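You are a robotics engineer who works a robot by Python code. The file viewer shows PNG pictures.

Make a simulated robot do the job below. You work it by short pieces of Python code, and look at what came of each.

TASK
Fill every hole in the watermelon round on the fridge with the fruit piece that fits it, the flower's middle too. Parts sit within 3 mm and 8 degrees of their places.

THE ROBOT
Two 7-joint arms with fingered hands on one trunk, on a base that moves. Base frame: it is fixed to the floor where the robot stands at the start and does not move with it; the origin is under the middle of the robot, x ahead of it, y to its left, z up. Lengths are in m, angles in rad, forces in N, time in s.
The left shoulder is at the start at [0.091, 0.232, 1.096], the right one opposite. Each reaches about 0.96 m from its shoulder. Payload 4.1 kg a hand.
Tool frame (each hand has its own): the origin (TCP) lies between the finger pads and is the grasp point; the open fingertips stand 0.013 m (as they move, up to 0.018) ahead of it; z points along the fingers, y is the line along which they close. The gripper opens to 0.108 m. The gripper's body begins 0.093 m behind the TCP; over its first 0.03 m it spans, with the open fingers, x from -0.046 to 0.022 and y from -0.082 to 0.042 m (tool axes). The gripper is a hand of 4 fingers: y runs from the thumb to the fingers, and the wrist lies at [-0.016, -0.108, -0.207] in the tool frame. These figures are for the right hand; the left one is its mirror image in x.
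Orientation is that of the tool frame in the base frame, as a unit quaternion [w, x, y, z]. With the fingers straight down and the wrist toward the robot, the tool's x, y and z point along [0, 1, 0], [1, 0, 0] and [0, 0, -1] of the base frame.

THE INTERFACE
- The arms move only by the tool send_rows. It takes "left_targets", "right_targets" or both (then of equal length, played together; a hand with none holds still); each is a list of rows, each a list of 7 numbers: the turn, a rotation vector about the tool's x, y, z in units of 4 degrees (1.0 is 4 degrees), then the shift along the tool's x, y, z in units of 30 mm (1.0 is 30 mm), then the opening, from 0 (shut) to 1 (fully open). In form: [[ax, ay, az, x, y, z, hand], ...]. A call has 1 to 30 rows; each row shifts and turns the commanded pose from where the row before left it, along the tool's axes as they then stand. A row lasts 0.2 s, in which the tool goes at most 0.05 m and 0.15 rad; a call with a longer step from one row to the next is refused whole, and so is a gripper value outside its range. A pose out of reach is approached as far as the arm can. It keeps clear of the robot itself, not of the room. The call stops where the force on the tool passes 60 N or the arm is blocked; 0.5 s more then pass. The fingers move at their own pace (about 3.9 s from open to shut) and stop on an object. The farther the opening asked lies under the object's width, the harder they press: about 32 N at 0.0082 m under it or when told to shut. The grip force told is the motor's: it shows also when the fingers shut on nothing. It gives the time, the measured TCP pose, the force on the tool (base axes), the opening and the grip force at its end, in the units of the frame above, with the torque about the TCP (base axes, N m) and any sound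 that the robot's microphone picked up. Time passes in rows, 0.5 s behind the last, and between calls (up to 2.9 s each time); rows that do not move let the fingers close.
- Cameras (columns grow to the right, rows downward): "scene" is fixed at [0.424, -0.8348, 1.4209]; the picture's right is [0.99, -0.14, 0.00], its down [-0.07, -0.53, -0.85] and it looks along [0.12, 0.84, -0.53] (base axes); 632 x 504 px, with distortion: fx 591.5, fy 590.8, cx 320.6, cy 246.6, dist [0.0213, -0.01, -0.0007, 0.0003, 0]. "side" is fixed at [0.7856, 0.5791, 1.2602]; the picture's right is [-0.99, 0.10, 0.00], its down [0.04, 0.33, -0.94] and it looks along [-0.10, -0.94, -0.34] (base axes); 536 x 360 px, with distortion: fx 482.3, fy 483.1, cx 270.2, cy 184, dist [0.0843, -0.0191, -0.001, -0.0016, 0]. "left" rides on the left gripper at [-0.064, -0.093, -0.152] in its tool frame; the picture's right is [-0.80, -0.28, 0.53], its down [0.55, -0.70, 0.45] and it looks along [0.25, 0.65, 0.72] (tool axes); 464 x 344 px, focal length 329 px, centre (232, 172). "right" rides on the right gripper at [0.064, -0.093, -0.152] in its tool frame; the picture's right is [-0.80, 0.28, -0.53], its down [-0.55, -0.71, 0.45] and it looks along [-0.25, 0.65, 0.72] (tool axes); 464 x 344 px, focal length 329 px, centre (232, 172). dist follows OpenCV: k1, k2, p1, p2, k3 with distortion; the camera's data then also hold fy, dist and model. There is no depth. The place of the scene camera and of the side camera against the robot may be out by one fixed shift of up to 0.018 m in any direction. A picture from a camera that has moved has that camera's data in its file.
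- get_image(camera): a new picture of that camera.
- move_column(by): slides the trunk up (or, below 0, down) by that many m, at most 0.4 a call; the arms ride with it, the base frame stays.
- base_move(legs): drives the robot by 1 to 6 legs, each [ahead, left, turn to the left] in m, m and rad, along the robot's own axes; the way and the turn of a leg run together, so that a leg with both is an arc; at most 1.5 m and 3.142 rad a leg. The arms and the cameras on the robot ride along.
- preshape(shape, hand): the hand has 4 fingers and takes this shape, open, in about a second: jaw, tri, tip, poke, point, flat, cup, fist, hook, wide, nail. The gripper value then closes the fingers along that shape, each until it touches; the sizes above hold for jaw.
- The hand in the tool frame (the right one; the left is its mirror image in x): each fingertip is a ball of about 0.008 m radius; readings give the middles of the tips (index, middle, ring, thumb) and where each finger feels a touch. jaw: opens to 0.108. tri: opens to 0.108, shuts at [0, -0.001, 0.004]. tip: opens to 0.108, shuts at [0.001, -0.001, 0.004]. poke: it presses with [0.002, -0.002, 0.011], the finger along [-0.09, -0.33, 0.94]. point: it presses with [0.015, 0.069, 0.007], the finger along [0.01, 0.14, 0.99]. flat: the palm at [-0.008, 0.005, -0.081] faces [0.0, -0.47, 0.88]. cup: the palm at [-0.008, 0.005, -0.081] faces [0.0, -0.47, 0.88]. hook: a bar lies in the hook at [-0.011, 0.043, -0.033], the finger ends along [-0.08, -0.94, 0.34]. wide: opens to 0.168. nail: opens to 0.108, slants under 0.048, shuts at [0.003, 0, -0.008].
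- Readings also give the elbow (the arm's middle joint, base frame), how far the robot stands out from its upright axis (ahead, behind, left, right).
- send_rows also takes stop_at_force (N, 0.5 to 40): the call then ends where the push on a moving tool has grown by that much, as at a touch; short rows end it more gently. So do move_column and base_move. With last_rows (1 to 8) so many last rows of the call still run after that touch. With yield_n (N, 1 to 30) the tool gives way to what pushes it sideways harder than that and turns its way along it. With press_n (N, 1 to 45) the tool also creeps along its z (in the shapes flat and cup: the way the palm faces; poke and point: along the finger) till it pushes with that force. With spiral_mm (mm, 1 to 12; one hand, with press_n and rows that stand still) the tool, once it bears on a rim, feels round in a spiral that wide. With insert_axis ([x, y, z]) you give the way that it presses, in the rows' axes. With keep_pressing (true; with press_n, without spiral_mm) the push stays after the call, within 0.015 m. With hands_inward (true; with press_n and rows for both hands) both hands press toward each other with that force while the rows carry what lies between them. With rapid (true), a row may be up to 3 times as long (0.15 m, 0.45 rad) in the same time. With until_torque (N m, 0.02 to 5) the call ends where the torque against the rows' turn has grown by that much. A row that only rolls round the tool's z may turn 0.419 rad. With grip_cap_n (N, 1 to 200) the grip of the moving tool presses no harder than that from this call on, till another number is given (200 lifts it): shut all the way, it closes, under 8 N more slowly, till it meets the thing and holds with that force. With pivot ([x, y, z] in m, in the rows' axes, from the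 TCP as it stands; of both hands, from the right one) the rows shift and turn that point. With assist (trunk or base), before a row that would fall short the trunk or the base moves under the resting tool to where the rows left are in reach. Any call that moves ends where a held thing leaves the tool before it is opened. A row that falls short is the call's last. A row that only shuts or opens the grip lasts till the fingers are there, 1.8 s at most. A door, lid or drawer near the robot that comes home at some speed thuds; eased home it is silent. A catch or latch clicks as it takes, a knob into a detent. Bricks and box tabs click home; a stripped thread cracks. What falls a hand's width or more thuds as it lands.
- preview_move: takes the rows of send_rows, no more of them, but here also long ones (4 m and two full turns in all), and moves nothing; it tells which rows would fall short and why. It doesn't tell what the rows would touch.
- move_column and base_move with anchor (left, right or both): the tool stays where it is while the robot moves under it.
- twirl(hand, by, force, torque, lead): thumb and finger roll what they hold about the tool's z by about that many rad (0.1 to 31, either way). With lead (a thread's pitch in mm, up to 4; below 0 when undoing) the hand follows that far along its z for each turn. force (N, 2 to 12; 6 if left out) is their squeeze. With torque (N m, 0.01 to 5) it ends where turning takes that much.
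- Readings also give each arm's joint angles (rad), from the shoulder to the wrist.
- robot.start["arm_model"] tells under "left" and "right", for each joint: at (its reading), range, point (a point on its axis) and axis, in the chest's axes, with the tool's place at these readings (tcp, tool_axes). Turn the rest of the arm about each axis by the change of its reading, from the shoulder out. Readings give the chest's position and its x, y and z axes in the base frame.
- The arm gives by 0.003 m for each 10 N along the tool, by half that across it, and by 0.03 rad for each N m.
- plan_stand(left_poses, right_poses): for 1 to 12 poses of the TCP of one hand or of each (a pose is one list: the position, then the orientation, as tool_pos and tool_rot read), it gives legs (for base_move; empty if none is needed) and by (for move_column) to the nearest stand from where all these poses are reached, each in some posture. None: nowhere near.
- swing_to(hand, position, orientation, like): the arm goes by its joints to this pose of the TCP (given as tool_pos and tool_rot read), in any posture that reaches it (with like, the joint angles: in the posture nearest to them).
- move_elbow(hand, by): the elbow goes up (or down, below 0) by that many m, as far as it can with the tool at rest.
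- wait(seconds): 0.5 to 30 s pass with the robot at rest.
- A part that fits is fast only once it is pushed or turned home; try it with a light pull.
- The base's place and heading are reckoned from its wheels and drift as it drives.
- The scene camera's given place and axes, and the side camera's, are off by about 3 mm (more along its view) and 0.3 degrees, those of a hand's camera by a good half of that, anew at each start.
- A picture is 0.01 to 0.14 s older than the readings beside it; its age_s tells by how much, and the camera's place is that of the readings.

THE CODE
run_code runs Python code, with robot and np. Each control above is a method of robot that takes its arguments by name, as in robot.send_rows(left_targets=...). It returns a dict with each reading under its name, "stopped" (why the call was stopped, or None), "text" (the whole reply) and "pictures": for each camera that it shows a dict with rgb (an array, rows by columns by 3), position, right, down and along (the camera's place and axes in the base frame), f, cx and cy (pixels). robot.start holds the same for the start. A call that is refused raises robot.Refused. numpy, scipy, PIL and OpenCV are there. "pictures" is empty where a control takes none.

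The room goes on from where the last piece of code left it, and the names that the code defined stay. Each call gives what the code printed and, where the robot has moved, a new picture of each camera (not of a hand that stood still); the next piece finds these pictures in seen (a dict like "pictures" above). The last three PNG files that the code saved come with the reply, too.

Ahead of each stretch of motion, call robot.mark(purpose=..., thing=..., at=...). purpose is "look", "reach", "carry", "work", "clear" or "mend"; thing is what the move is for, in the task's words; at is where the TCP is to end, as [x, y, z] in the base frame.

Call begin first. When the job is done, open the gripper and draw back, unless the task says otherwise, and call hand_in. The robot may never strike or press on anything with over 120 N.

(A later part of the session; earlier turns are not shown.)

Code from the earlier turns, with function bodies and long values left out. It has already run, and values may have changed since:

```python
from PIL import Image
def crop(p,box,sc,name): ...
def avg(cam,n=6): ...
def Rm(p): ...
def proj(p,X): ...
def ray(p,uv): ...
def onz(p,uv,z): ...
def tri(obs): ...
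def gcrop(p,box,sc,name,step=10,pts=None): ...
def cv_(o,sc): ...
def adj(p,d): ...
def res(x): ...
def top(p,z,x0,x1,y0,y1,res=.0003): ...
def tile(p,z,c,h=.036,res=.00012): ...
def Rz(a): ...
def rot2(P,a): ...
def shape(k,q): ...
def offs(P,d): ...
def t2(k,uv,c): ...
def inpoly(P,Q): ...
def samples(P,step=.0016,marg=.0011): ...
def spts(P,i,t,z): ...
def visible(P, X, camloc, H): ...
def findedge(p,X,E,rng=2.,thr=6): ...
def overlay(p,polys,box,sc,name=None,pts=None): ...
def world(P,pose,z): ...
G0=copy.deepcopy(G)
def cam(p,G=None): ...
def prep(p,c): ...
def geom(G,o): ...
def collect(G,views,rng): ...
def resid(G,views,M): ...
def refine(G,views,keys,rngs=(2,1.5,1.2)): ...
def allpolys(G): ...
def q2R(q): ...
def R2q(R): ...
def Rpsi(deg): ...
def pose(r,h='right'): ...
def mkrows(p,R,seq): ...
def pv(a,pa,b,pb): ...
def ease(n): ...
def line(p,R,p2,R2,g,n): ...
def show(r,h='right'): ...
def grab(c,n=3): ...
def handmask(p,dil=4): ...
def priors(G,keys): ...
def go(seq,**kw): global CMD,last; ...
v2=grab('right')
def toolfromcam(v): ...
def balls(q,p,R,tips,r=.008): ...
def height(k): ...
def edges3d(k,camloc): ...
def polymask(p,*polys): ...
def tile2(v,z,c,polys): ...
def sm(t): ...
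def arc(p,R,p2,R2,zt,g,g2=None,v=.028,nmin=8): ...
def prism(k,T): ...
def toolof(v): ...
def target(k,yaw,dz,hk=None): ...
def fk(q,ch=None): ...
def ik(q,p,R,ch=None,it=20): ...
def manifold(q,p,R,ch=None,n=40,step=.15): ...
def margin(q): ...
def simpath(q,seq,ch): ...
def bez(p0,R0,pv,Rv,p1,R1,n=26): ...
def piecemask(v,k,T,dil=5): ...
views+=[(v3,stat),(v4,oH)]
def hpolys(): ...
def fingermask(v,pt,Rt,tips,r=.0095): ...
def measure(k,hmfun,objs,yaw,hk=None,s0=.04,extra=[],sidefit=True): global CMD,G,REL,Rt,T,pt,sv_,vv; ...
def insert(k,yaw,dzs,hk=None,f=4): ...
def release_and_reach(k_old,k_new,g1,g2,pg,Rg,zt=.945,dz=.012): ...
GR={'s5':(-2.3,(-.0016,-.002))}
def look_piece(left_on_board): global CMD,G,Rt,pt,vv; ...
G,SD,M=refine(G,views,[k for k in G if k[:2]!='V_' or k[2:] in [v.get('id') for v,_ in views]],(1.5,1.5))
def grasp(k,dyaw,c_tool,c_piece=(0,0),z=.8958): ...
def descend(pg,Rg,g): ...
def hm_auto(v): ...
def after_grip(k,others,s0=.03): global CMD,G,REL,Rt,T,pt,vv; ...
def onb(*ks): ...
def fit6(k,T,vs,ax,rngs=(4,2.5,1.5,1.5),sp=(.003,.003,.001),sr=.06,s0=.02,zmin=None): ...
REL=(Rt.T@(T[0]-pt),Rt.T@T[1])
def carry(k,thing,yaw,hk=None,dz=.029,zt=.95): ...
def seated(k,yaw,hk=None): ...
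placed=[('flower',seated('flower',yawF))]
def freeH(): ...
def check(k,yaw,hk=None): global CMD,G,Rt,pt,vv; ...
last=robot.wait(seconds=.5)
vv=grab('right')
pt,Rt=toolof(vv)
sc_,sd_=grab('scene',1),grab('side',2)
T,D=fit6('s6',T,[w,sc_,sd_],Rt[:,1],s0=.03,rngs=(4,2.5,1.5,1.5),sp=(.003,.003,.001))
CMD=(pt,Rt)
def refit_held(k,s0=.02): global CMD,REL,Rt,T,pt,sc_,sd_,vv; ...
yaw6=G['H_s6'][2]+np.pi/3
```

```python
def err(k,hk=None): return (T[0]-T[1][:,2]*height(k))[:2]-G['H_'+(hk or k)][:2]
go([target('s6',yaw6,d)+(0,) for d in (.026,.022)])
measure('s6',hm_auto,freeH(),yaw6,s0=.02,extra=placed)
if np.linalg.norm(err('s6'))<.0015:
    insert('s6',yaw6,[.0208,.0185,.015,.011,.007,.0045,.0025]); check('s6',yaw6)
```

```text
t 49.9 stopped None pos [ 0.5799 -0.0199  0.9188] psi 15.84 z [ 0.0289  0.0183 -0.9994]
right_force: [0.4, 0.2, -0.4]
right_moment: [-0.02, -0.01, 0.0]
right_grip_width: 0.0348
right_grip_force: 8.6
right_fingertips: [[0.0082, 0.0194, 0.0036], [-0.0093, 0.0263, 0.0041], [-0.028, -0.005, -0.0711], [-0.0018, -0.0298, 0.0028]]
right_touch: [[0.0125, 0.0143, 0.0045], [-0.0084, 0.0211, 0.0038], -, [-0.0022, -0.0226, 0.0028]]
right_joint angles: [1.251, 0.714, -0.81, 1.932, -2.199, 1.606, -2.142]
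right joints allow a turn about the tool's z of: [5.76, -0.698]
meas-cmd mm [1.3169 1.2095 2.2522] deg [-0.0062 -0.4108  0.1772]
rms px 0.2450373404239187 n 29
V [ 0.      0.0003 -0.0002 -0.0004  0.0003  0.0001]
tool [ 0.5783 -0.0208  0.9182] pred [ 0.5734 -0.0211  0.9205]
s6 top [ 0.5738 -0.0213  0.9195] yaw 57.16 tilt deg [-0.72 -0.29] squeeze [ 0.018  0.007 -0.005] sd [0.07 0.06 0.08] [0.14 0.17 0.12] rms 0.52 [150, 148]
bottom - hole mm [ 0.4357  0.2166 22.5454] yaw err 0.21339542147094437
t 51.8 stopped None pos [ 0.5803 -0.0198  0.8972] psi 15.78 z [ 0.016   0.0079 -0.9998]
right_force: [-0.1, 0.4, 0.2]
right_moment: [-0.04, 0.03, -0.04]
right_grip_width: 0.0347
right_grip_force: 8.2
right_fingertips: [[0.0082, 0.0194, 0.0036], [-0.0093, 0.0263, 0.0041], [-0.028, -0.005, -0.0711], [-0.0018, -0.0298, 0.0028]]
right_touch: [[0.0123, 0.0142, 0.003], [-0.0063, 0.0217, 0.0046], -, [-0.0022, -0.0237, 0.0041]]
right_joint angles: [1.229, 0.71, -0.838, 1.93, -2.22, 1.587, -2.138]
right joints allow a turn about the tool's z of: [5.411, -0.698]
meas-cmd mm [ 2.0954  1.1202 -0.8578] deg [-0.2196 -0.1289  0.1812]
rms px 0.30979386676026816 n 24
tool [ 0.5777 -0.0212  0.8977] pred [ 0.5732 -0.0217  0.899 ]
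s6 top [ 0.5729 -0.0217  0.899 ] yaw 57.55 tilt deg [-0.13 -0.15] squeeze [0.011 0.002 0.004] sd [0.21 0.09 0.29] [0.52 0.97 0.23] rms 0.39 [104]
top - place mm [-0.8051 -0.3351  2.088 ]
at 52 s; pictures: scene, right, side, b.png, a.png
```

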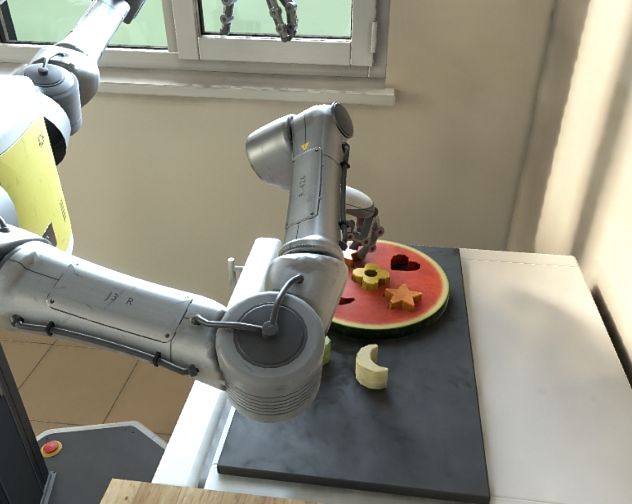

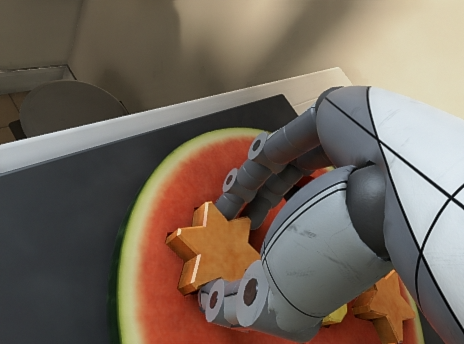

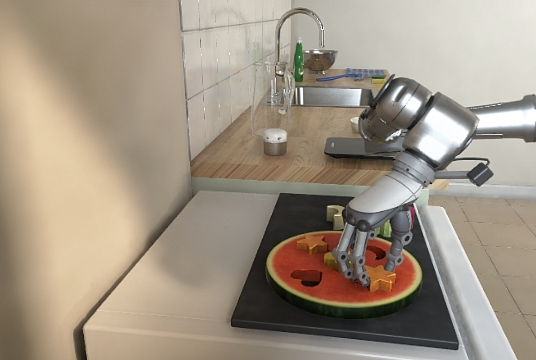

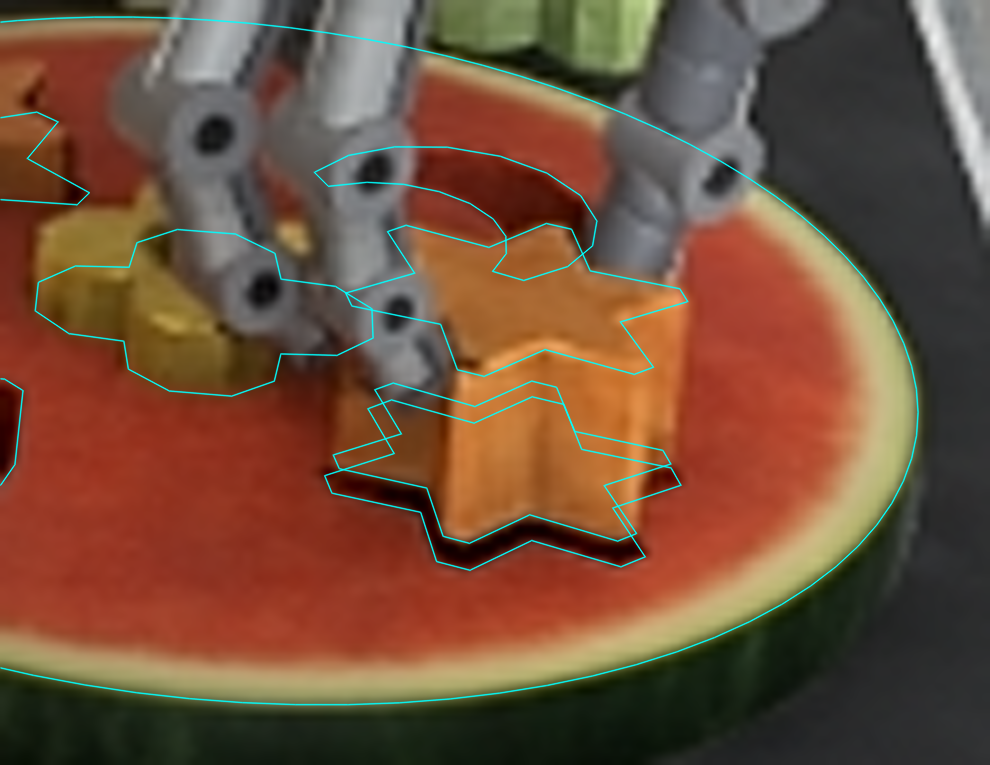

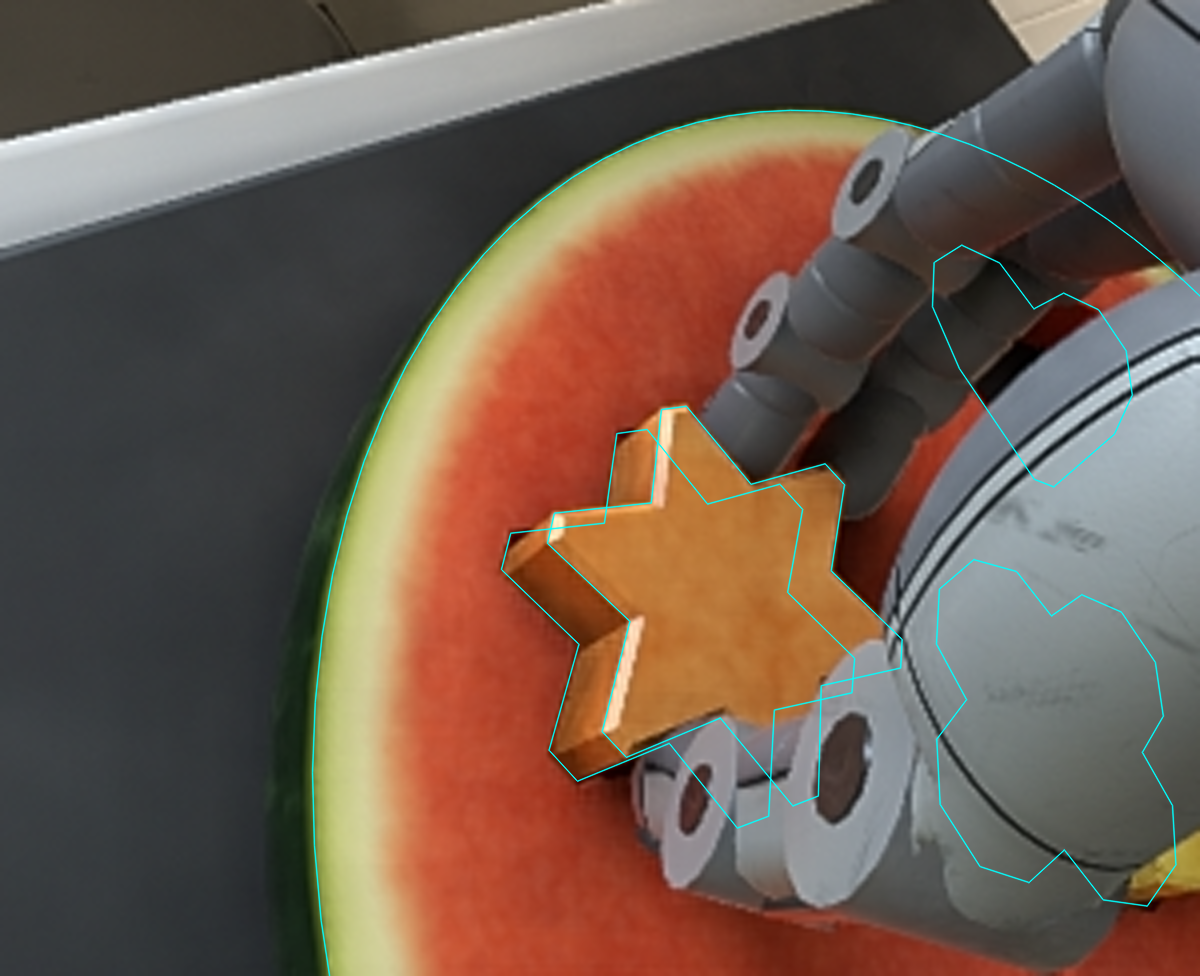

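```python
placed.append(('s6',seated('s6',yaw6)))
print(G['S_moon'])
GR['moon']=(-1.4,(-.0008,0),(-.0062,0))
pg,Rg=grasp('moon',*GR['moon'])
release_and_reach('six-pointed star piece','moon piece',.55,.34,pg,Rg,zt=.935,dz=.015)
look_piece(['moon','heart'])
print('to go (tool mm)',Rg.T@(pg-pt)*1e3)
```

```text
[0.0088 0.0261 0.0732 0.0232 0.0214 0.1044]
every row is in reach
t 53.7 stopped None pos [ 0.5779 -0.0222  0.8974] psi 15.84 z [ 0.0184  0.0111 -0.9998]
right_force: [0.4, 0.2, 0.3]
right_moment: [-0.02, -0.03, 0.03]
right_grip_width: 0.0604
right_grip_force: 0.1
right_fingertips: [[0.0104, 0.0369, 0.0035], [-0.0093, 0.0381, 0.0043], [-0.027, -0.0084, -0.0605], [-0.0042, -0.0386, 0.003]]
right_joint angles: [1.229, 0.712, -0.836, 1.934, -2.218, 1.588, -2.138]
right joints allow a turn about the tool's z of: [5.411, -0.698]
meas-cmd mm [ 0.2267 -0.9849 -1.2566] deg [ 0.1659 -0.1746  0.1934]
t 56.6 stopped None pos [ 0.5627 -0.2694  0.9089] psi 3.97 z [-0.0001  0.0028 -1.    ]
right_force: [-0.3, 0.7, 0.0]
right_moment: [0.01, 0.02, 0.02]
right_grip_width: 0.0359
right_grip_force: 0.1
right_fingertips: [[0.0086, 0.0259, 0.0034], [-0.0107, 0.026, 0.0041], [-0.027, -0.0084, -0.0605], [-0.002, -0.0266, 0.0034]]
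right_joint angles: [0.897, 1.293, -0.585, 2.061, -2.0, 1.398, -2.307]
right joints allow a turn about the tool's z of: [5.585, -0.524]
meas-cmd mm [ 0.72   -0.0007 -1.1   ] deg [0.162  0.0055 0.0859]
rms px 0.3771534570366987 n 162
V [ 0.0002 -0.0002 -0.0006  0.0003  0.0008  0.0002]
tool [ 0.5624 -0.2688  0.9091] psi 4.0181514754114245 read [ 0.5627 -0.2694  0.9089]
to go (tool mm) [-0.6033 -0.4734 14.0899]
at 57 s; pictures: scene, right, side, a.png
```

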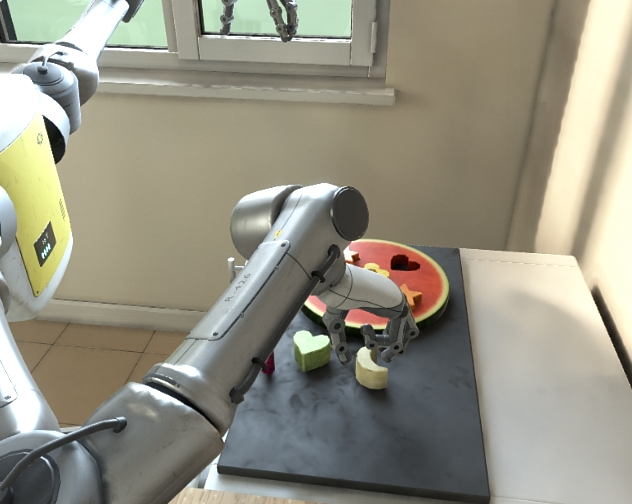

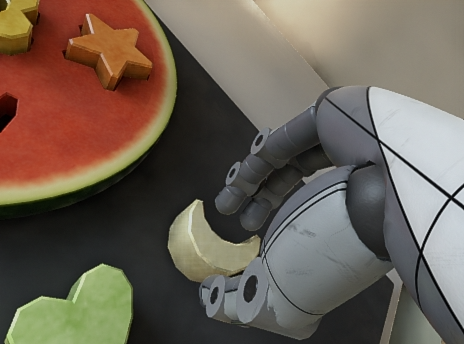

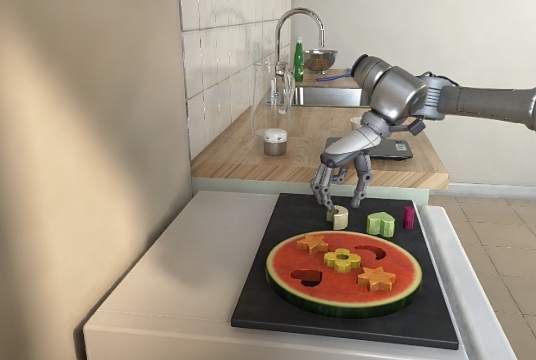

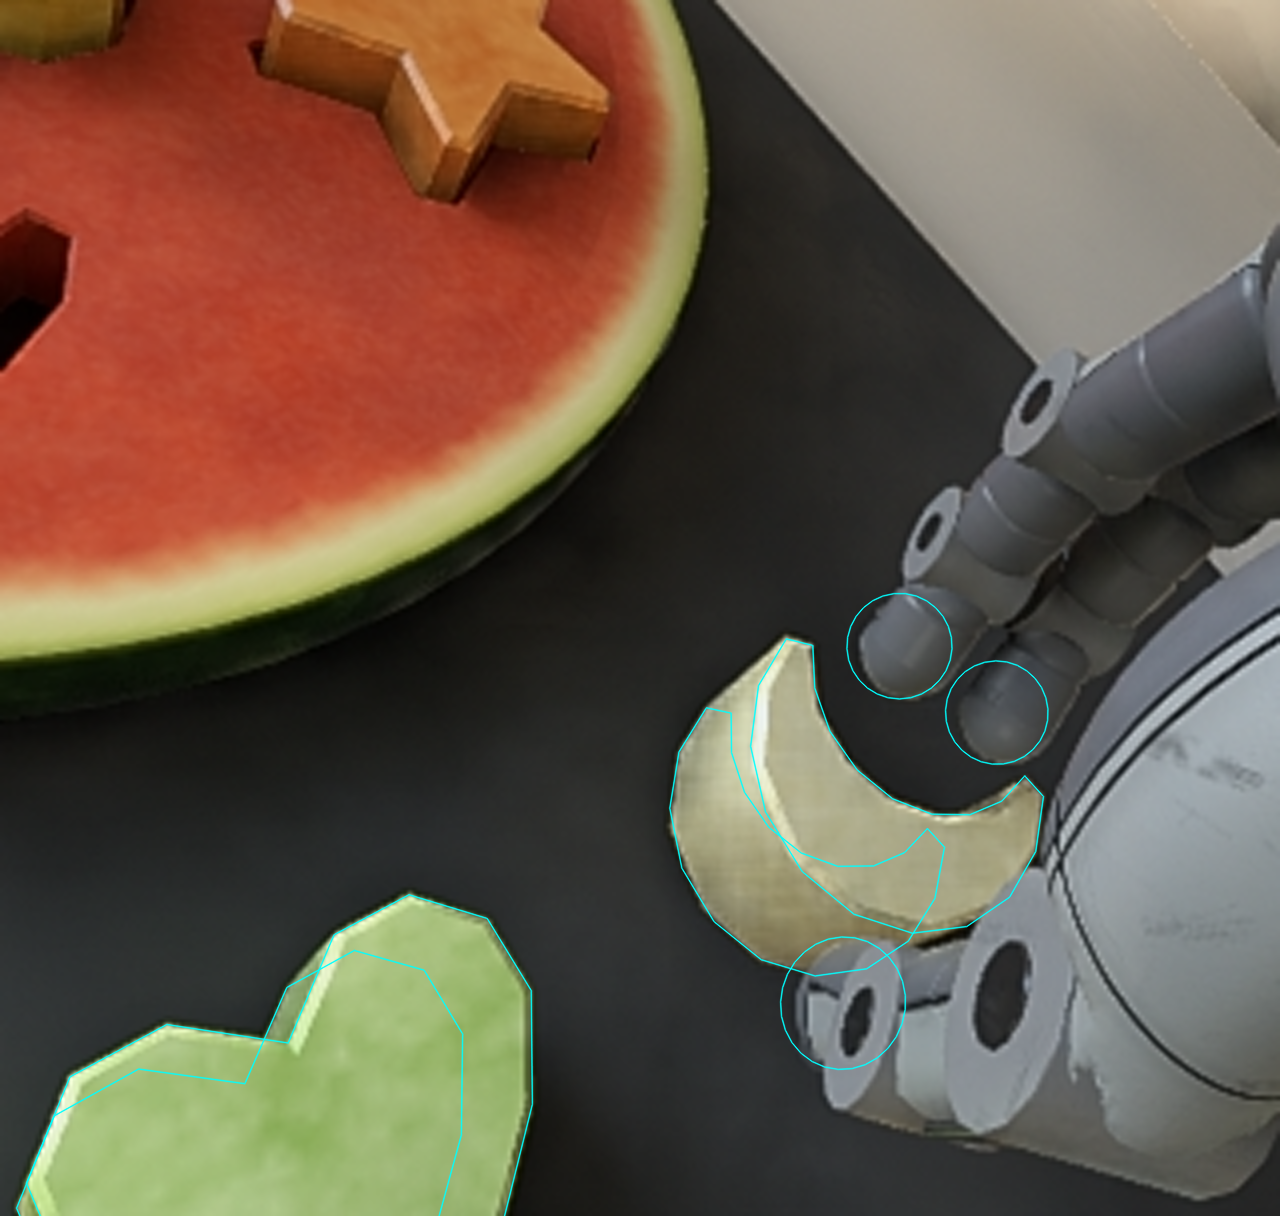

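```python
print([(i,v['cam'],v.get('id')) for i,(v,_) in enumerate(views)])
c=G['P_moon'][:2]; z=G['z'][2]
Image.fromarray(np.vstack([np.hstack([tile2(views[9][0],z,c,[]),tile2(views[10][0],z,c,[])]),np.hstack([tile2(vv,z,c,[]),tile2(v2,z,c,[])])])).save('a.png')
```

```text
[(0, 'scene', None), (1, 'side', None), (2, 'right', 'right'), (3, 'left', 'left'), (4, 'right', '1'), (5, 'left', '2'), (6, 'right', '3'), (7, 'right', '4'), (8, 'right', '5'), (9, 'right', '8'), (10, 'right', '9'), (11, 'right', '11'), (12, 'right', '14'), (13, 'right', '15'), (14, 'right', '23')]
at 57 s; pictures: a.png
```

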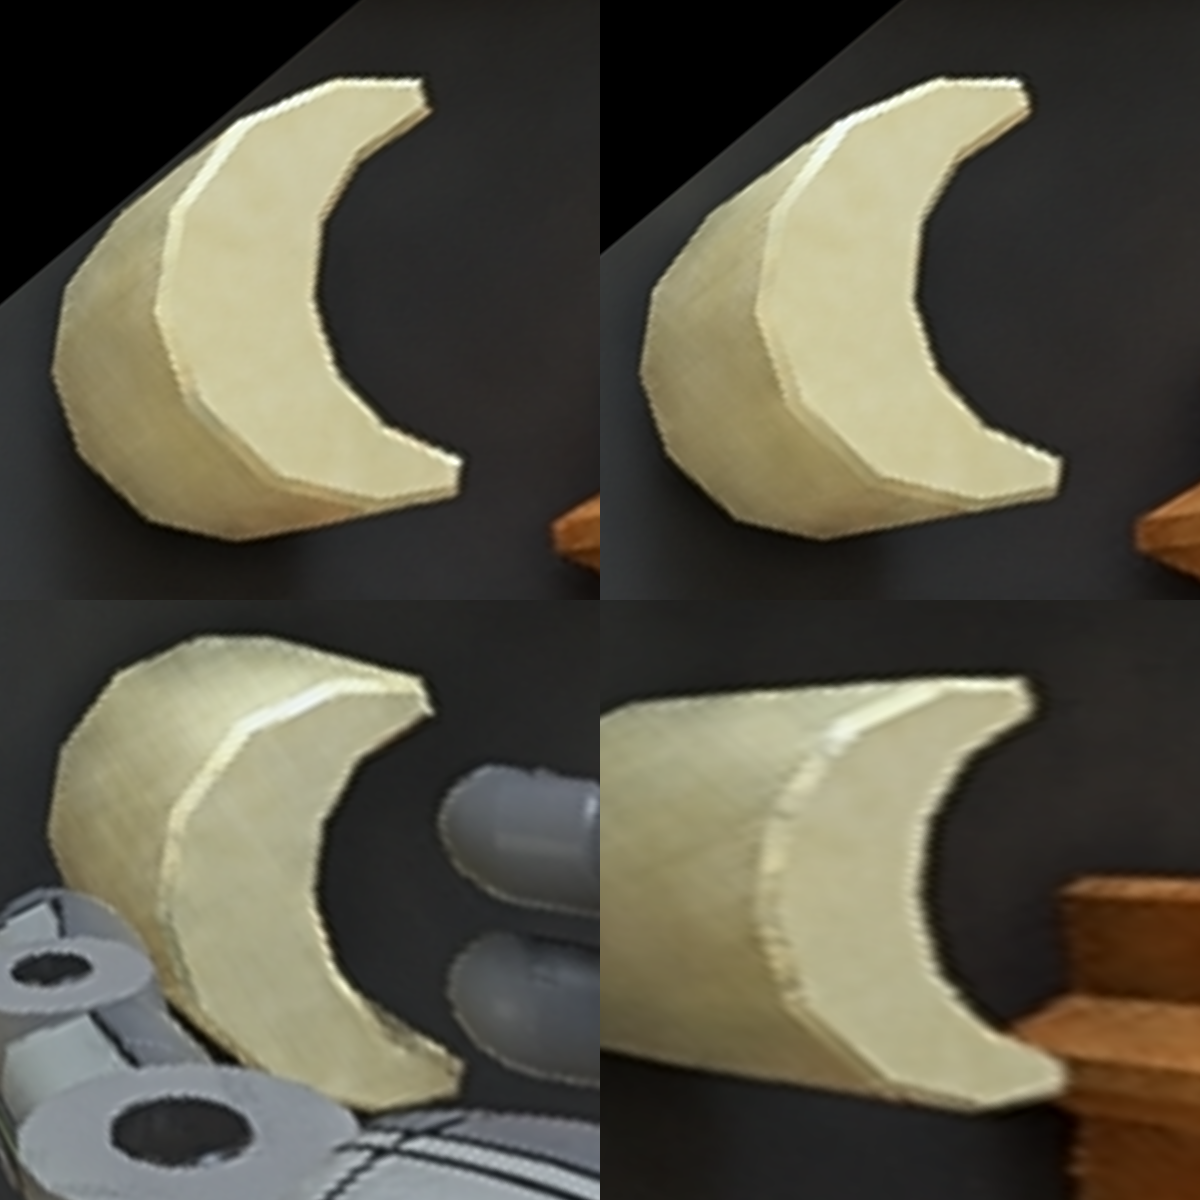

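```python
mv=rot2(t2(0,[(430,110),(358,162),(324,220),(316,300),(420,80),(338,80),(237,123),(170,215),(158,313)],0),-G['P_moon'][2]); print(mv.round(1))
_shape0=shape
def shape(k,q):
    if k!='moon': return _shape0(k,q)
    q=np.array(q)*1e-3; h=q[2:].reshape(-1,2)
    return np.vstack([[q[0],0],h,[q[1],0],(h*[1,-1])[::-1]])
G['S_moon']=np.r_[mv[3,0],mv[8,0],mv[[2,1,0,4,5,6,7]].ravel()]*1e-3; G0['S_moon']=G['S_moon'].copy()
print(G['P_moon'],G['H_moon'])
G,SD,M=refine(G,[(v,[o for o in ob if o[1]=='moon']) for v,ob in views],['S_moon','P_moon','H_moon'],(2,1.5,1.5))
print(G['S_moon'],G['P_moon'],G['H_moon'],SD['H_moon'])
pg,Rg=grasp('moon',*GR['moon']); print(pg)
descend(pg,Rg,.34); look_piece(['moon','heart']); e=Rg.T@(pg-pt); print('to go (tool mm)',e*1e3)
```

```text
[[ 17.6  21.3]
 [  8.5  15.8]
 [  3.8   9.3]
 [  1.9  -0.2]
 [ 16.8  25. ]
 [  7.   25.9]
 [ -5.6  21.8]
 [-14.6  11.6]
 [-17.1   0. ]]
[ 0.5687 -0.2708  0.0923] [ 0.5471 -0.1177  0.5269]
rms px 0.2875933144968605 n 1345
[ 0.0018 -0.0174  0.0038  0.009   0.0088  0.0159  0.0178  0.0209  0.0168  0.025   0.0065  0.0261 -0.0054  0.0221 -0.0145  0.0119] [ 0.5685 -0.2708  0.0917] [ 0.5469 -0.1179  0.5332] [0.0006 0.0003 0.0048]
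[ 0.5618 -0.2694  0.895 ]
t 58.2 stopped None pos [ 0.5618 -0.2689  0.8945] psi 3.97 z [-0.0001  0.0028 -1.    ]
right_force: [0.2, 0.5, -0.1]
right_moment: [0.0, 0.0, 0.0]
right_grip_width: 0.0359
right_grip_force: 0.1
right_fingertips: [[0.0086, 0.0259, 0.0034], [-0.0107, 0.026, 0.0041], [-0.027, -0.0084, -0.0605], [-0.002, -0.0266, 0.0034]]
right_joint angles: [0.874, 1.288, -0.595, 2.063, -2.023, 1.377, -2.302]
right joints allow a turn about the tool's z of: [5.585, -0.524]
meas-cmd mm [-0.0016  0.5027 -0.5   ] deg [0.162  0.0055 0.1174]
rms px 0.3097284735113387 n 154
V [ 0.0001  0.     -0.0001  0.0015 -0.0008 -0.0014]
tool [ 0.5624 -0.2694  0.8954] psi 3.9799612181201196 read [ 0.5618 -0.2689  0.8945]
to go (tool mm) [-0.0071 -0.6349  0.4225]
at 58 s; pictures: scene, right, side, a.png
```

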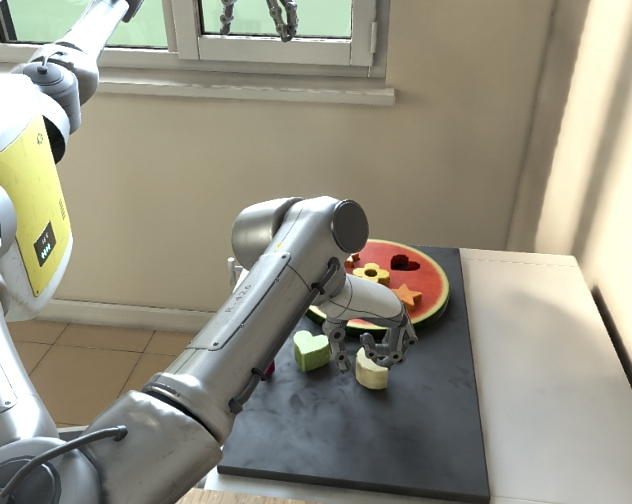

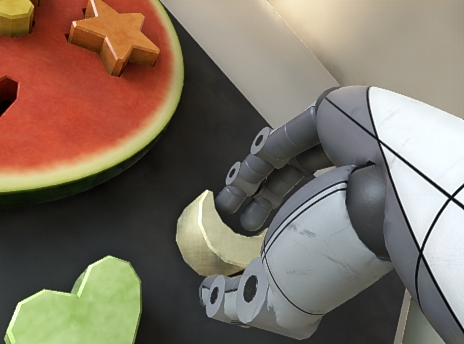

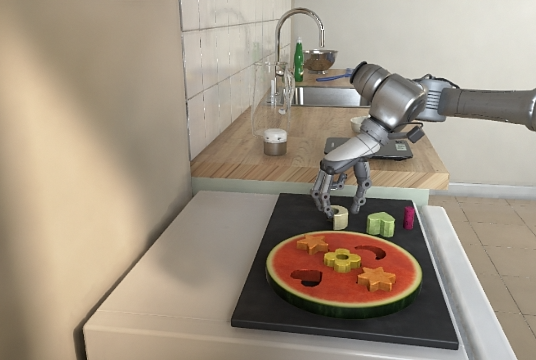

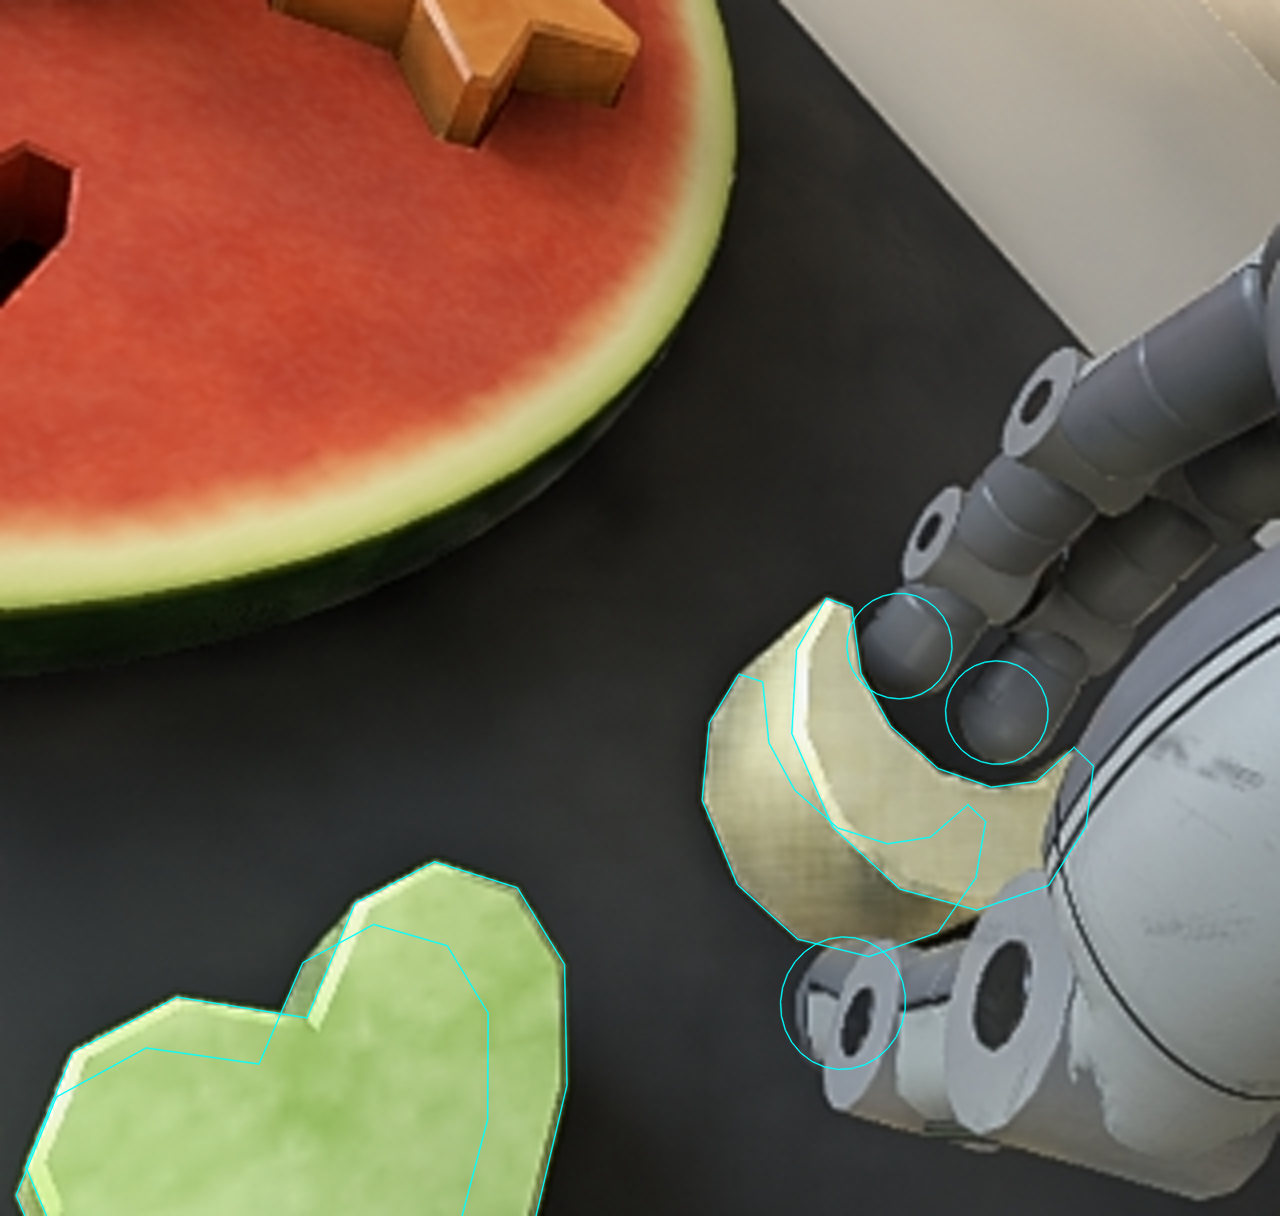

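```python
go([(pt,Rt,0)]*2,grip_cap_n=7)
T=(np.r_[G['P_moon'][:2],G['z'][2]],Rz(G['P_moon'][2]))
refit_held('moon',.04)
```

```text
t 59.9 stopped None pos [ 0.5618 -0.269   0.8943] psi 3.97 z [-0.0001  0.0028 -1.    ]
right_force: [1.2, 0.6, 0.1]
right_mean force: [0.08, 0.12, 0.32]
right_moment: [0.02, 0.03, -0.03]
right_grip_width: 0.0192
right_grip_force: 4.8
right_fingertips: [[0.009, 0.0165, 0.0041], [-0.0097, 0.0178, 0.0038], [-0.0268, -0.0078, -0.0664], [-0.0001, -0.0177, 0.0032]]
right_touch: [[0.0132, 0.0128, 0.0038], [-0.0132, 0.0119, 0.0037], -, [0.0008, -0.0114, 0.0031]]
right_joint angles: [0.874, 1.288, -0.595, 2.063, -2.023, 1.377, -2.302]
right joints allow a turn about the tool's z of: [5.585, -0.524]
meas-cmd mm [-0.6346  0.3529 -1.1225] deg [ 0.0115 -0.0126 -0.0078]
moon top [ 0.5681 -0.2709  0.8972] yaw 3.18 tilt deg [0.07 0.15] squeeze [ 0.026 -0.002 -0.002] sd [0.07 0.09 0.09] [0.15 0.18 0.32] rms 0.66 [115, 102, 92]
rel [-0.0019  0.0056 -0.002 ]
at 60 s; pictures: scene, right, side, a.png, b.png
```

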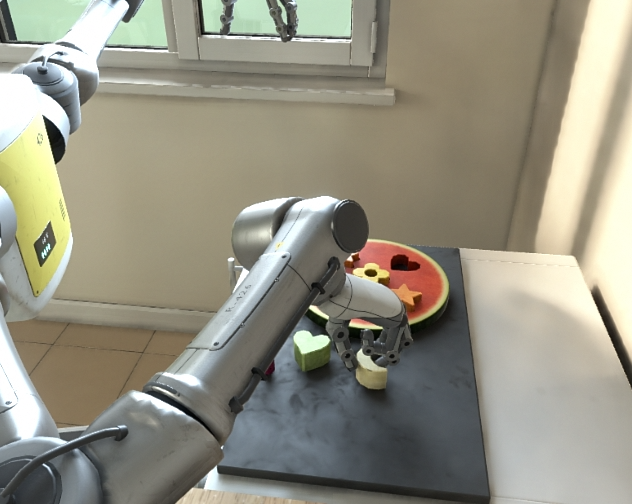

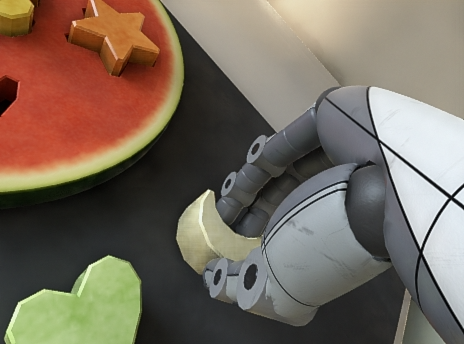

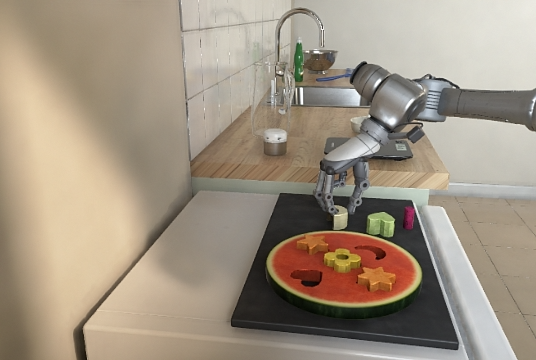

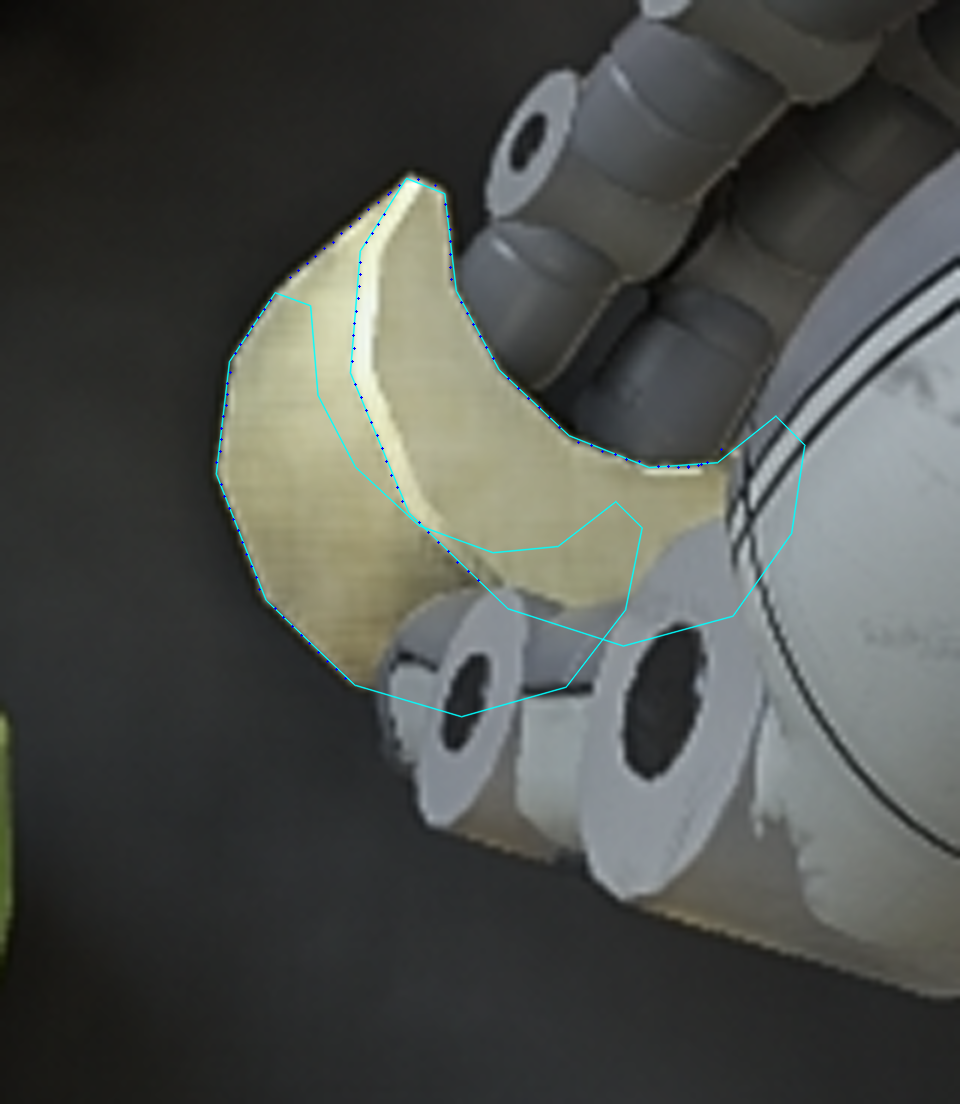

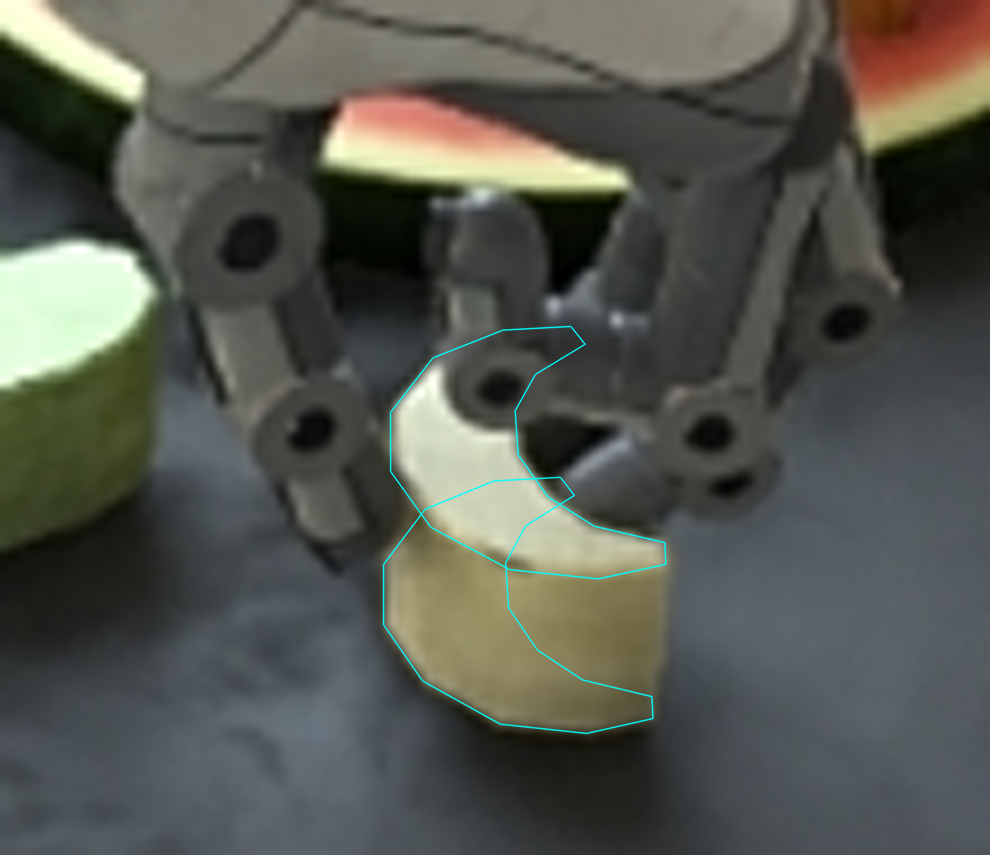

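```python
yawM=G['H_moon'][2]
carry('moon','moon piece',yawM,dz=.029,zt=.938)
measure('moon',hm_auto,freeH(),yawM,s0=.03,extra=placed)
```

```text
t 63.4 stopped None pos [ 0.5427 -0.1187  0.9249] psi 31.18 z [-0.0062  0.0012 -1.    ]
right_force: [0.6, 0.0, -0.4]
right_moment: [0.03, 0.01, -0.01]
right_grip_width: 0.0179
right_grip_force: 5.0
right_fingertips: [[0.009, 0.0165, 0.0041], [-0.0086, 0.0174, 0.004], [-0.0275, -0.0063, -0.0691], [-0.0009, -0.0175, 0.0027]]
right_touch: [[0.0122, 0.0127, 0.0046], [-0.0133, 0.0112, 0.0039], -, [0.0019, -0.0112, 0.003]]
right_joint angles: [1.077, 1.004, -0.674, 2.049, -1.93, 1.421, -2.525]
right joints allow a turn about the tool's z of: [5.934, -0.349]
meas-cmd mm [1.5435 0.4089 0.9184] deg [-0.2243  0.2542 -0.1682]
rms px 0.2569828648482194 n 99
V [-0.0008  0.0006 -0.0007 -0.0004 -0.0013  0.0003]
tool [ 0.5405 -0.1198  0.9244] pred [ 0.5463 -0.1186  0.9263]
moon top [ 0.5465 -0.1184  0.9255] yaw 29.57 tilt deg [0.63 0.93] squeeze [ 0.013 -0.004 -0.004] sd [0.1  0.12 0.11] [0.2  0.16 0.31] rms 0.56 [115, 96]
bottom - hole mm [-0.7167 -0.9878 28.573 ] yaw err -0.9734490213127912
at 63 s; pictures: scene, right, side, a.png, b.png
```

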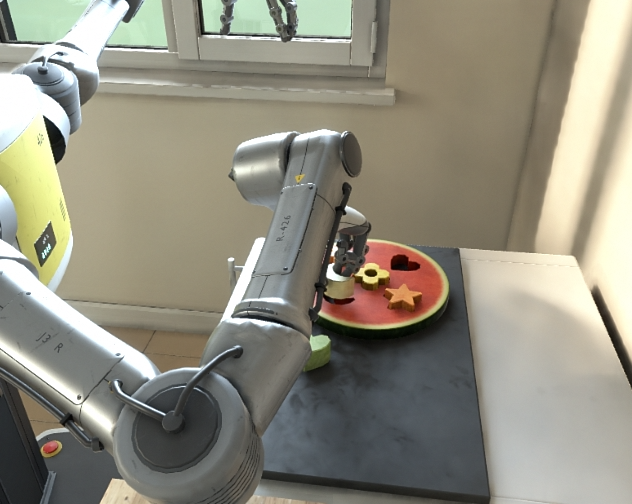

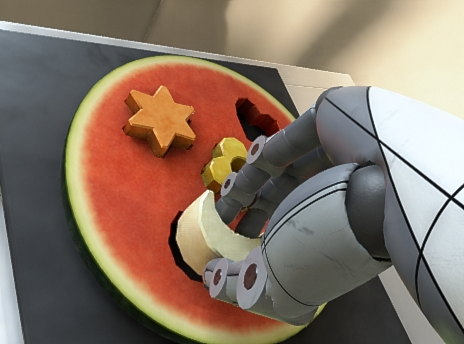

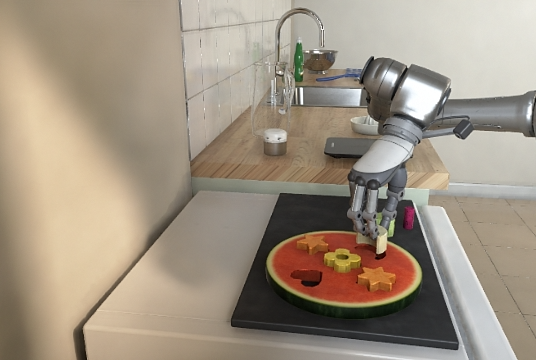

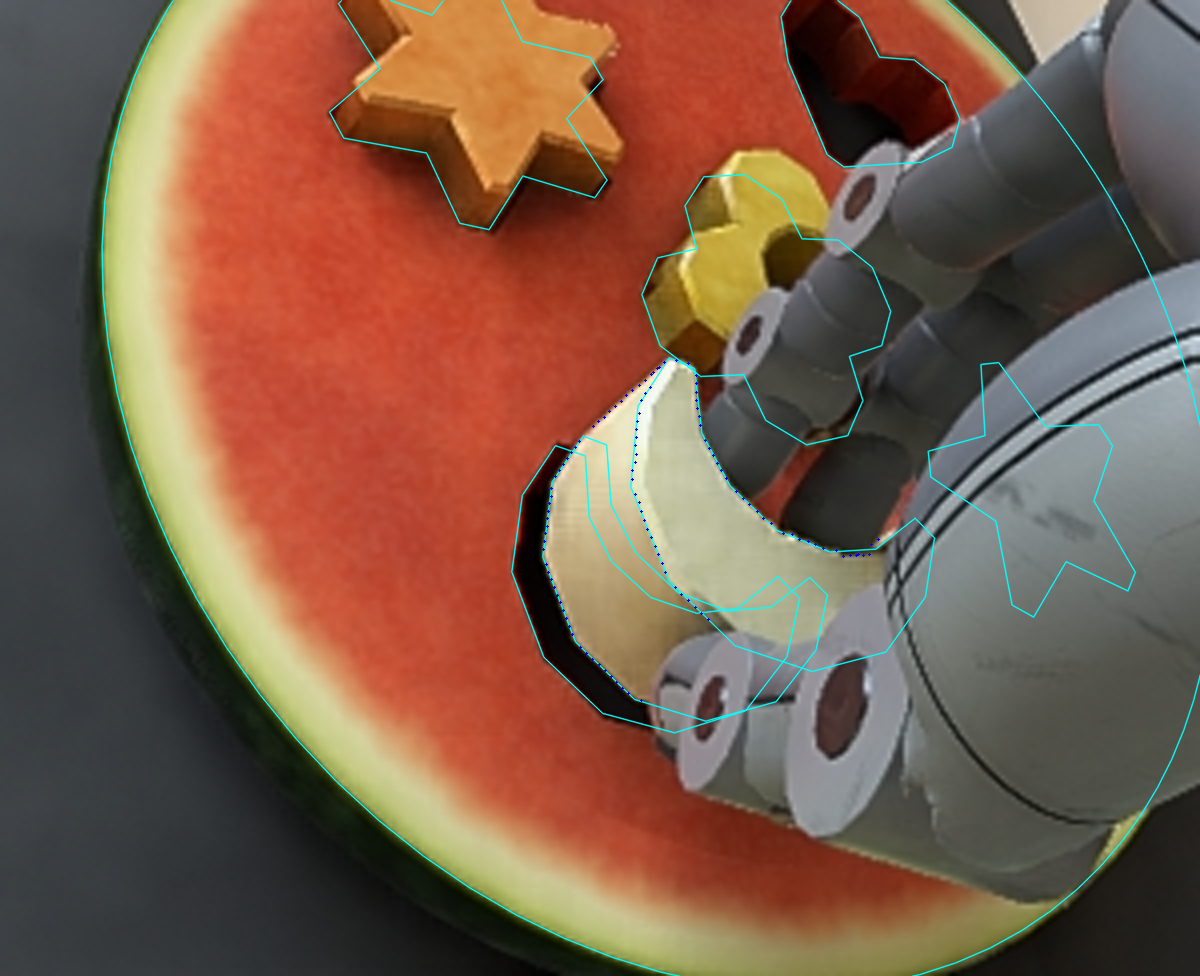

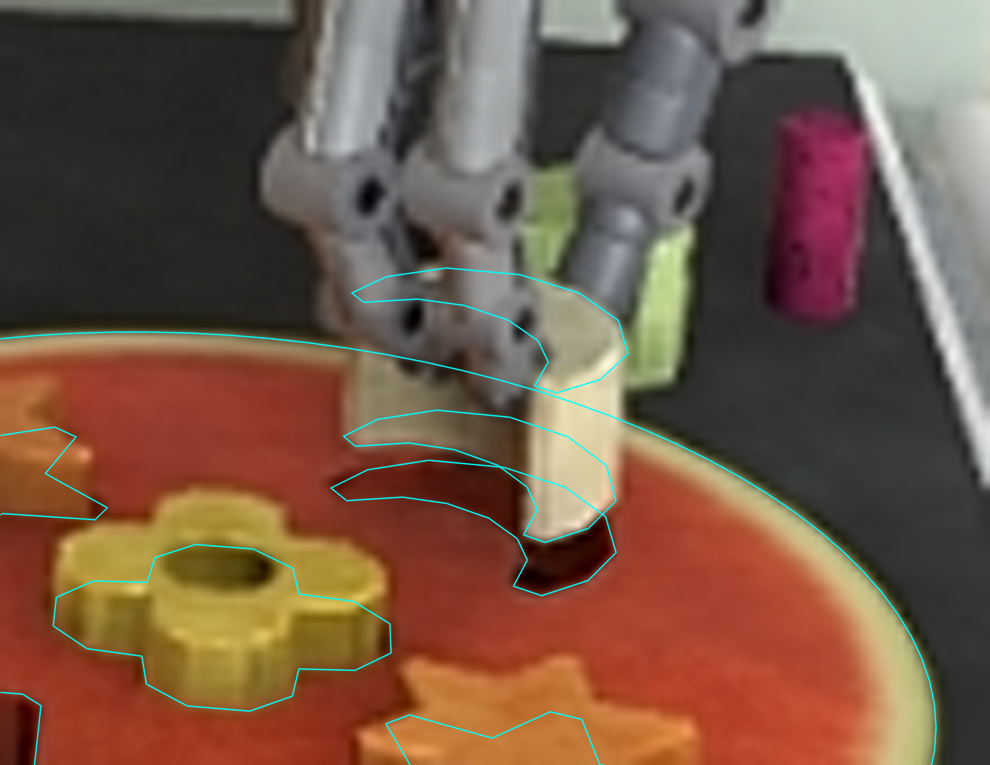

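```python
print(last['right_elbow']); yawM=np.radians(30.2)
go([target('moon',yawM,d)+(0,) for d in (.025,.022)])
measure('moon',hm_auto,freeH(),yawM,s0=.02,extra=placed)
if np.linalg.norm(err('moon'))<.0015:
    insert('moon',yawM,[.0208,.0185,.015,.011,.007,.0045,.0025]); check('moon',yawM)
```

```text
[0.3683, -0.4958, 1.0333]
t 64.3 stopped None pos [ 0.5432 -0.1178  0.9172] psi 31.69 z [ 0.0035  0.0186 -0.9998]
right_force: [-0.8, 0.0, 0.6]
right_moment: [0.03, -0.07, -0.01]
right_grip_width: 0.0181
right_grip_force: 4.7
right_fingertips: [[0.009, 0.0165, 0.0041], [-0.0086, 0.0174, 0.004], [-0.0275, -0.0063, -0.0691], [-0.0009, -0.0175, 0.0027]]
right_touch: [[0.013, 0.0115, 0.0039], [-0.0132, 0.0117, 0.004], -, [0.0007, -0.0109, 0.0033]]
right_joint angles: [1.051, 1.009, -0.67, 2.056, -1.944, 1.388, -2.536]
right joints allow a turn about the tool's z of: [5.76, -0.349]
meas-cmd mm [ 2.2396  1.5366 -0.5237] deg [ 0.0145 -0.0796  0.032 ]
rms px 0.24895120377557722 n 96
V [-0.0009  0.0003 -0.0018  0.0002 -0.0011  0.0009]
tool [ 0.5415 -0.1196  0.9166] pred [ 0.5474 -0.1181  0.9179]
moon top [ 0.5469 -0.1178  0.9183] yaw 29.86 tilt deg [-0.04 -0.07] squeeze [ 0.017  0.013 -0.006] sd [0.11 0.12 0.11] [0.19 0.16 0.33] rms 0.53 [116, 89]
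bottom - hole mm [-0.0167  0.0782 21.3211] yaw err -0.34471508415788066
t 66.2 stopped None pos [ 0.5427 -0.1182  0.8984] psi 32.25 z [ 0.0025  0.0169 -0.9999]
right_force: [0.0, -0.7, -0.9]
right_moment: [-0.03, 0.0, 0.0]
right_grip_width: 0.0182
right_grip_force: 4.8
right_fingertips: [[0.009, 0.0165, 0.0041], [-0.0086, 0.0174, 0.004], [-0.0275, -0.0063, -0.0691], [-0.0009, -0.0175, 0.0027]]
right_touch: [[0.0126, 0.0113, 0.0034], [-0.0123, 0.0124, 0.0048], -, [0.0014, -0.0114, 0.0032]]
right_joint angles: [1.019, 1.004, -0.689, 2.061, -1.972, 1.36, -2.543]
right joints allow a turn about the tool's z of: [5.76, -0.349]
meas-cmd mm [1.2009 1.4429 0.5872] deg [-0.0425 -0.0594  0.4382]
rms px 0.36047028773151324 n 91
tool [ 0.5411 -0.1187  0.8977] pred [ 0.5465 -0.1169  0.8994]
moon top [ 0.5467 -0.1172  0.8994] yaw 30.71 tilt deg [0.82 0.91] squeeze [ 0.002  0.002 -0.006] sd [0.25 0.17 0.29] [0.85 1.55 0.52] rms 0.54 [72]
top - place mm [-0.1937  0.671   2.4286]
at 66 s; pictures: scene, right, side, b.png, a.png
```

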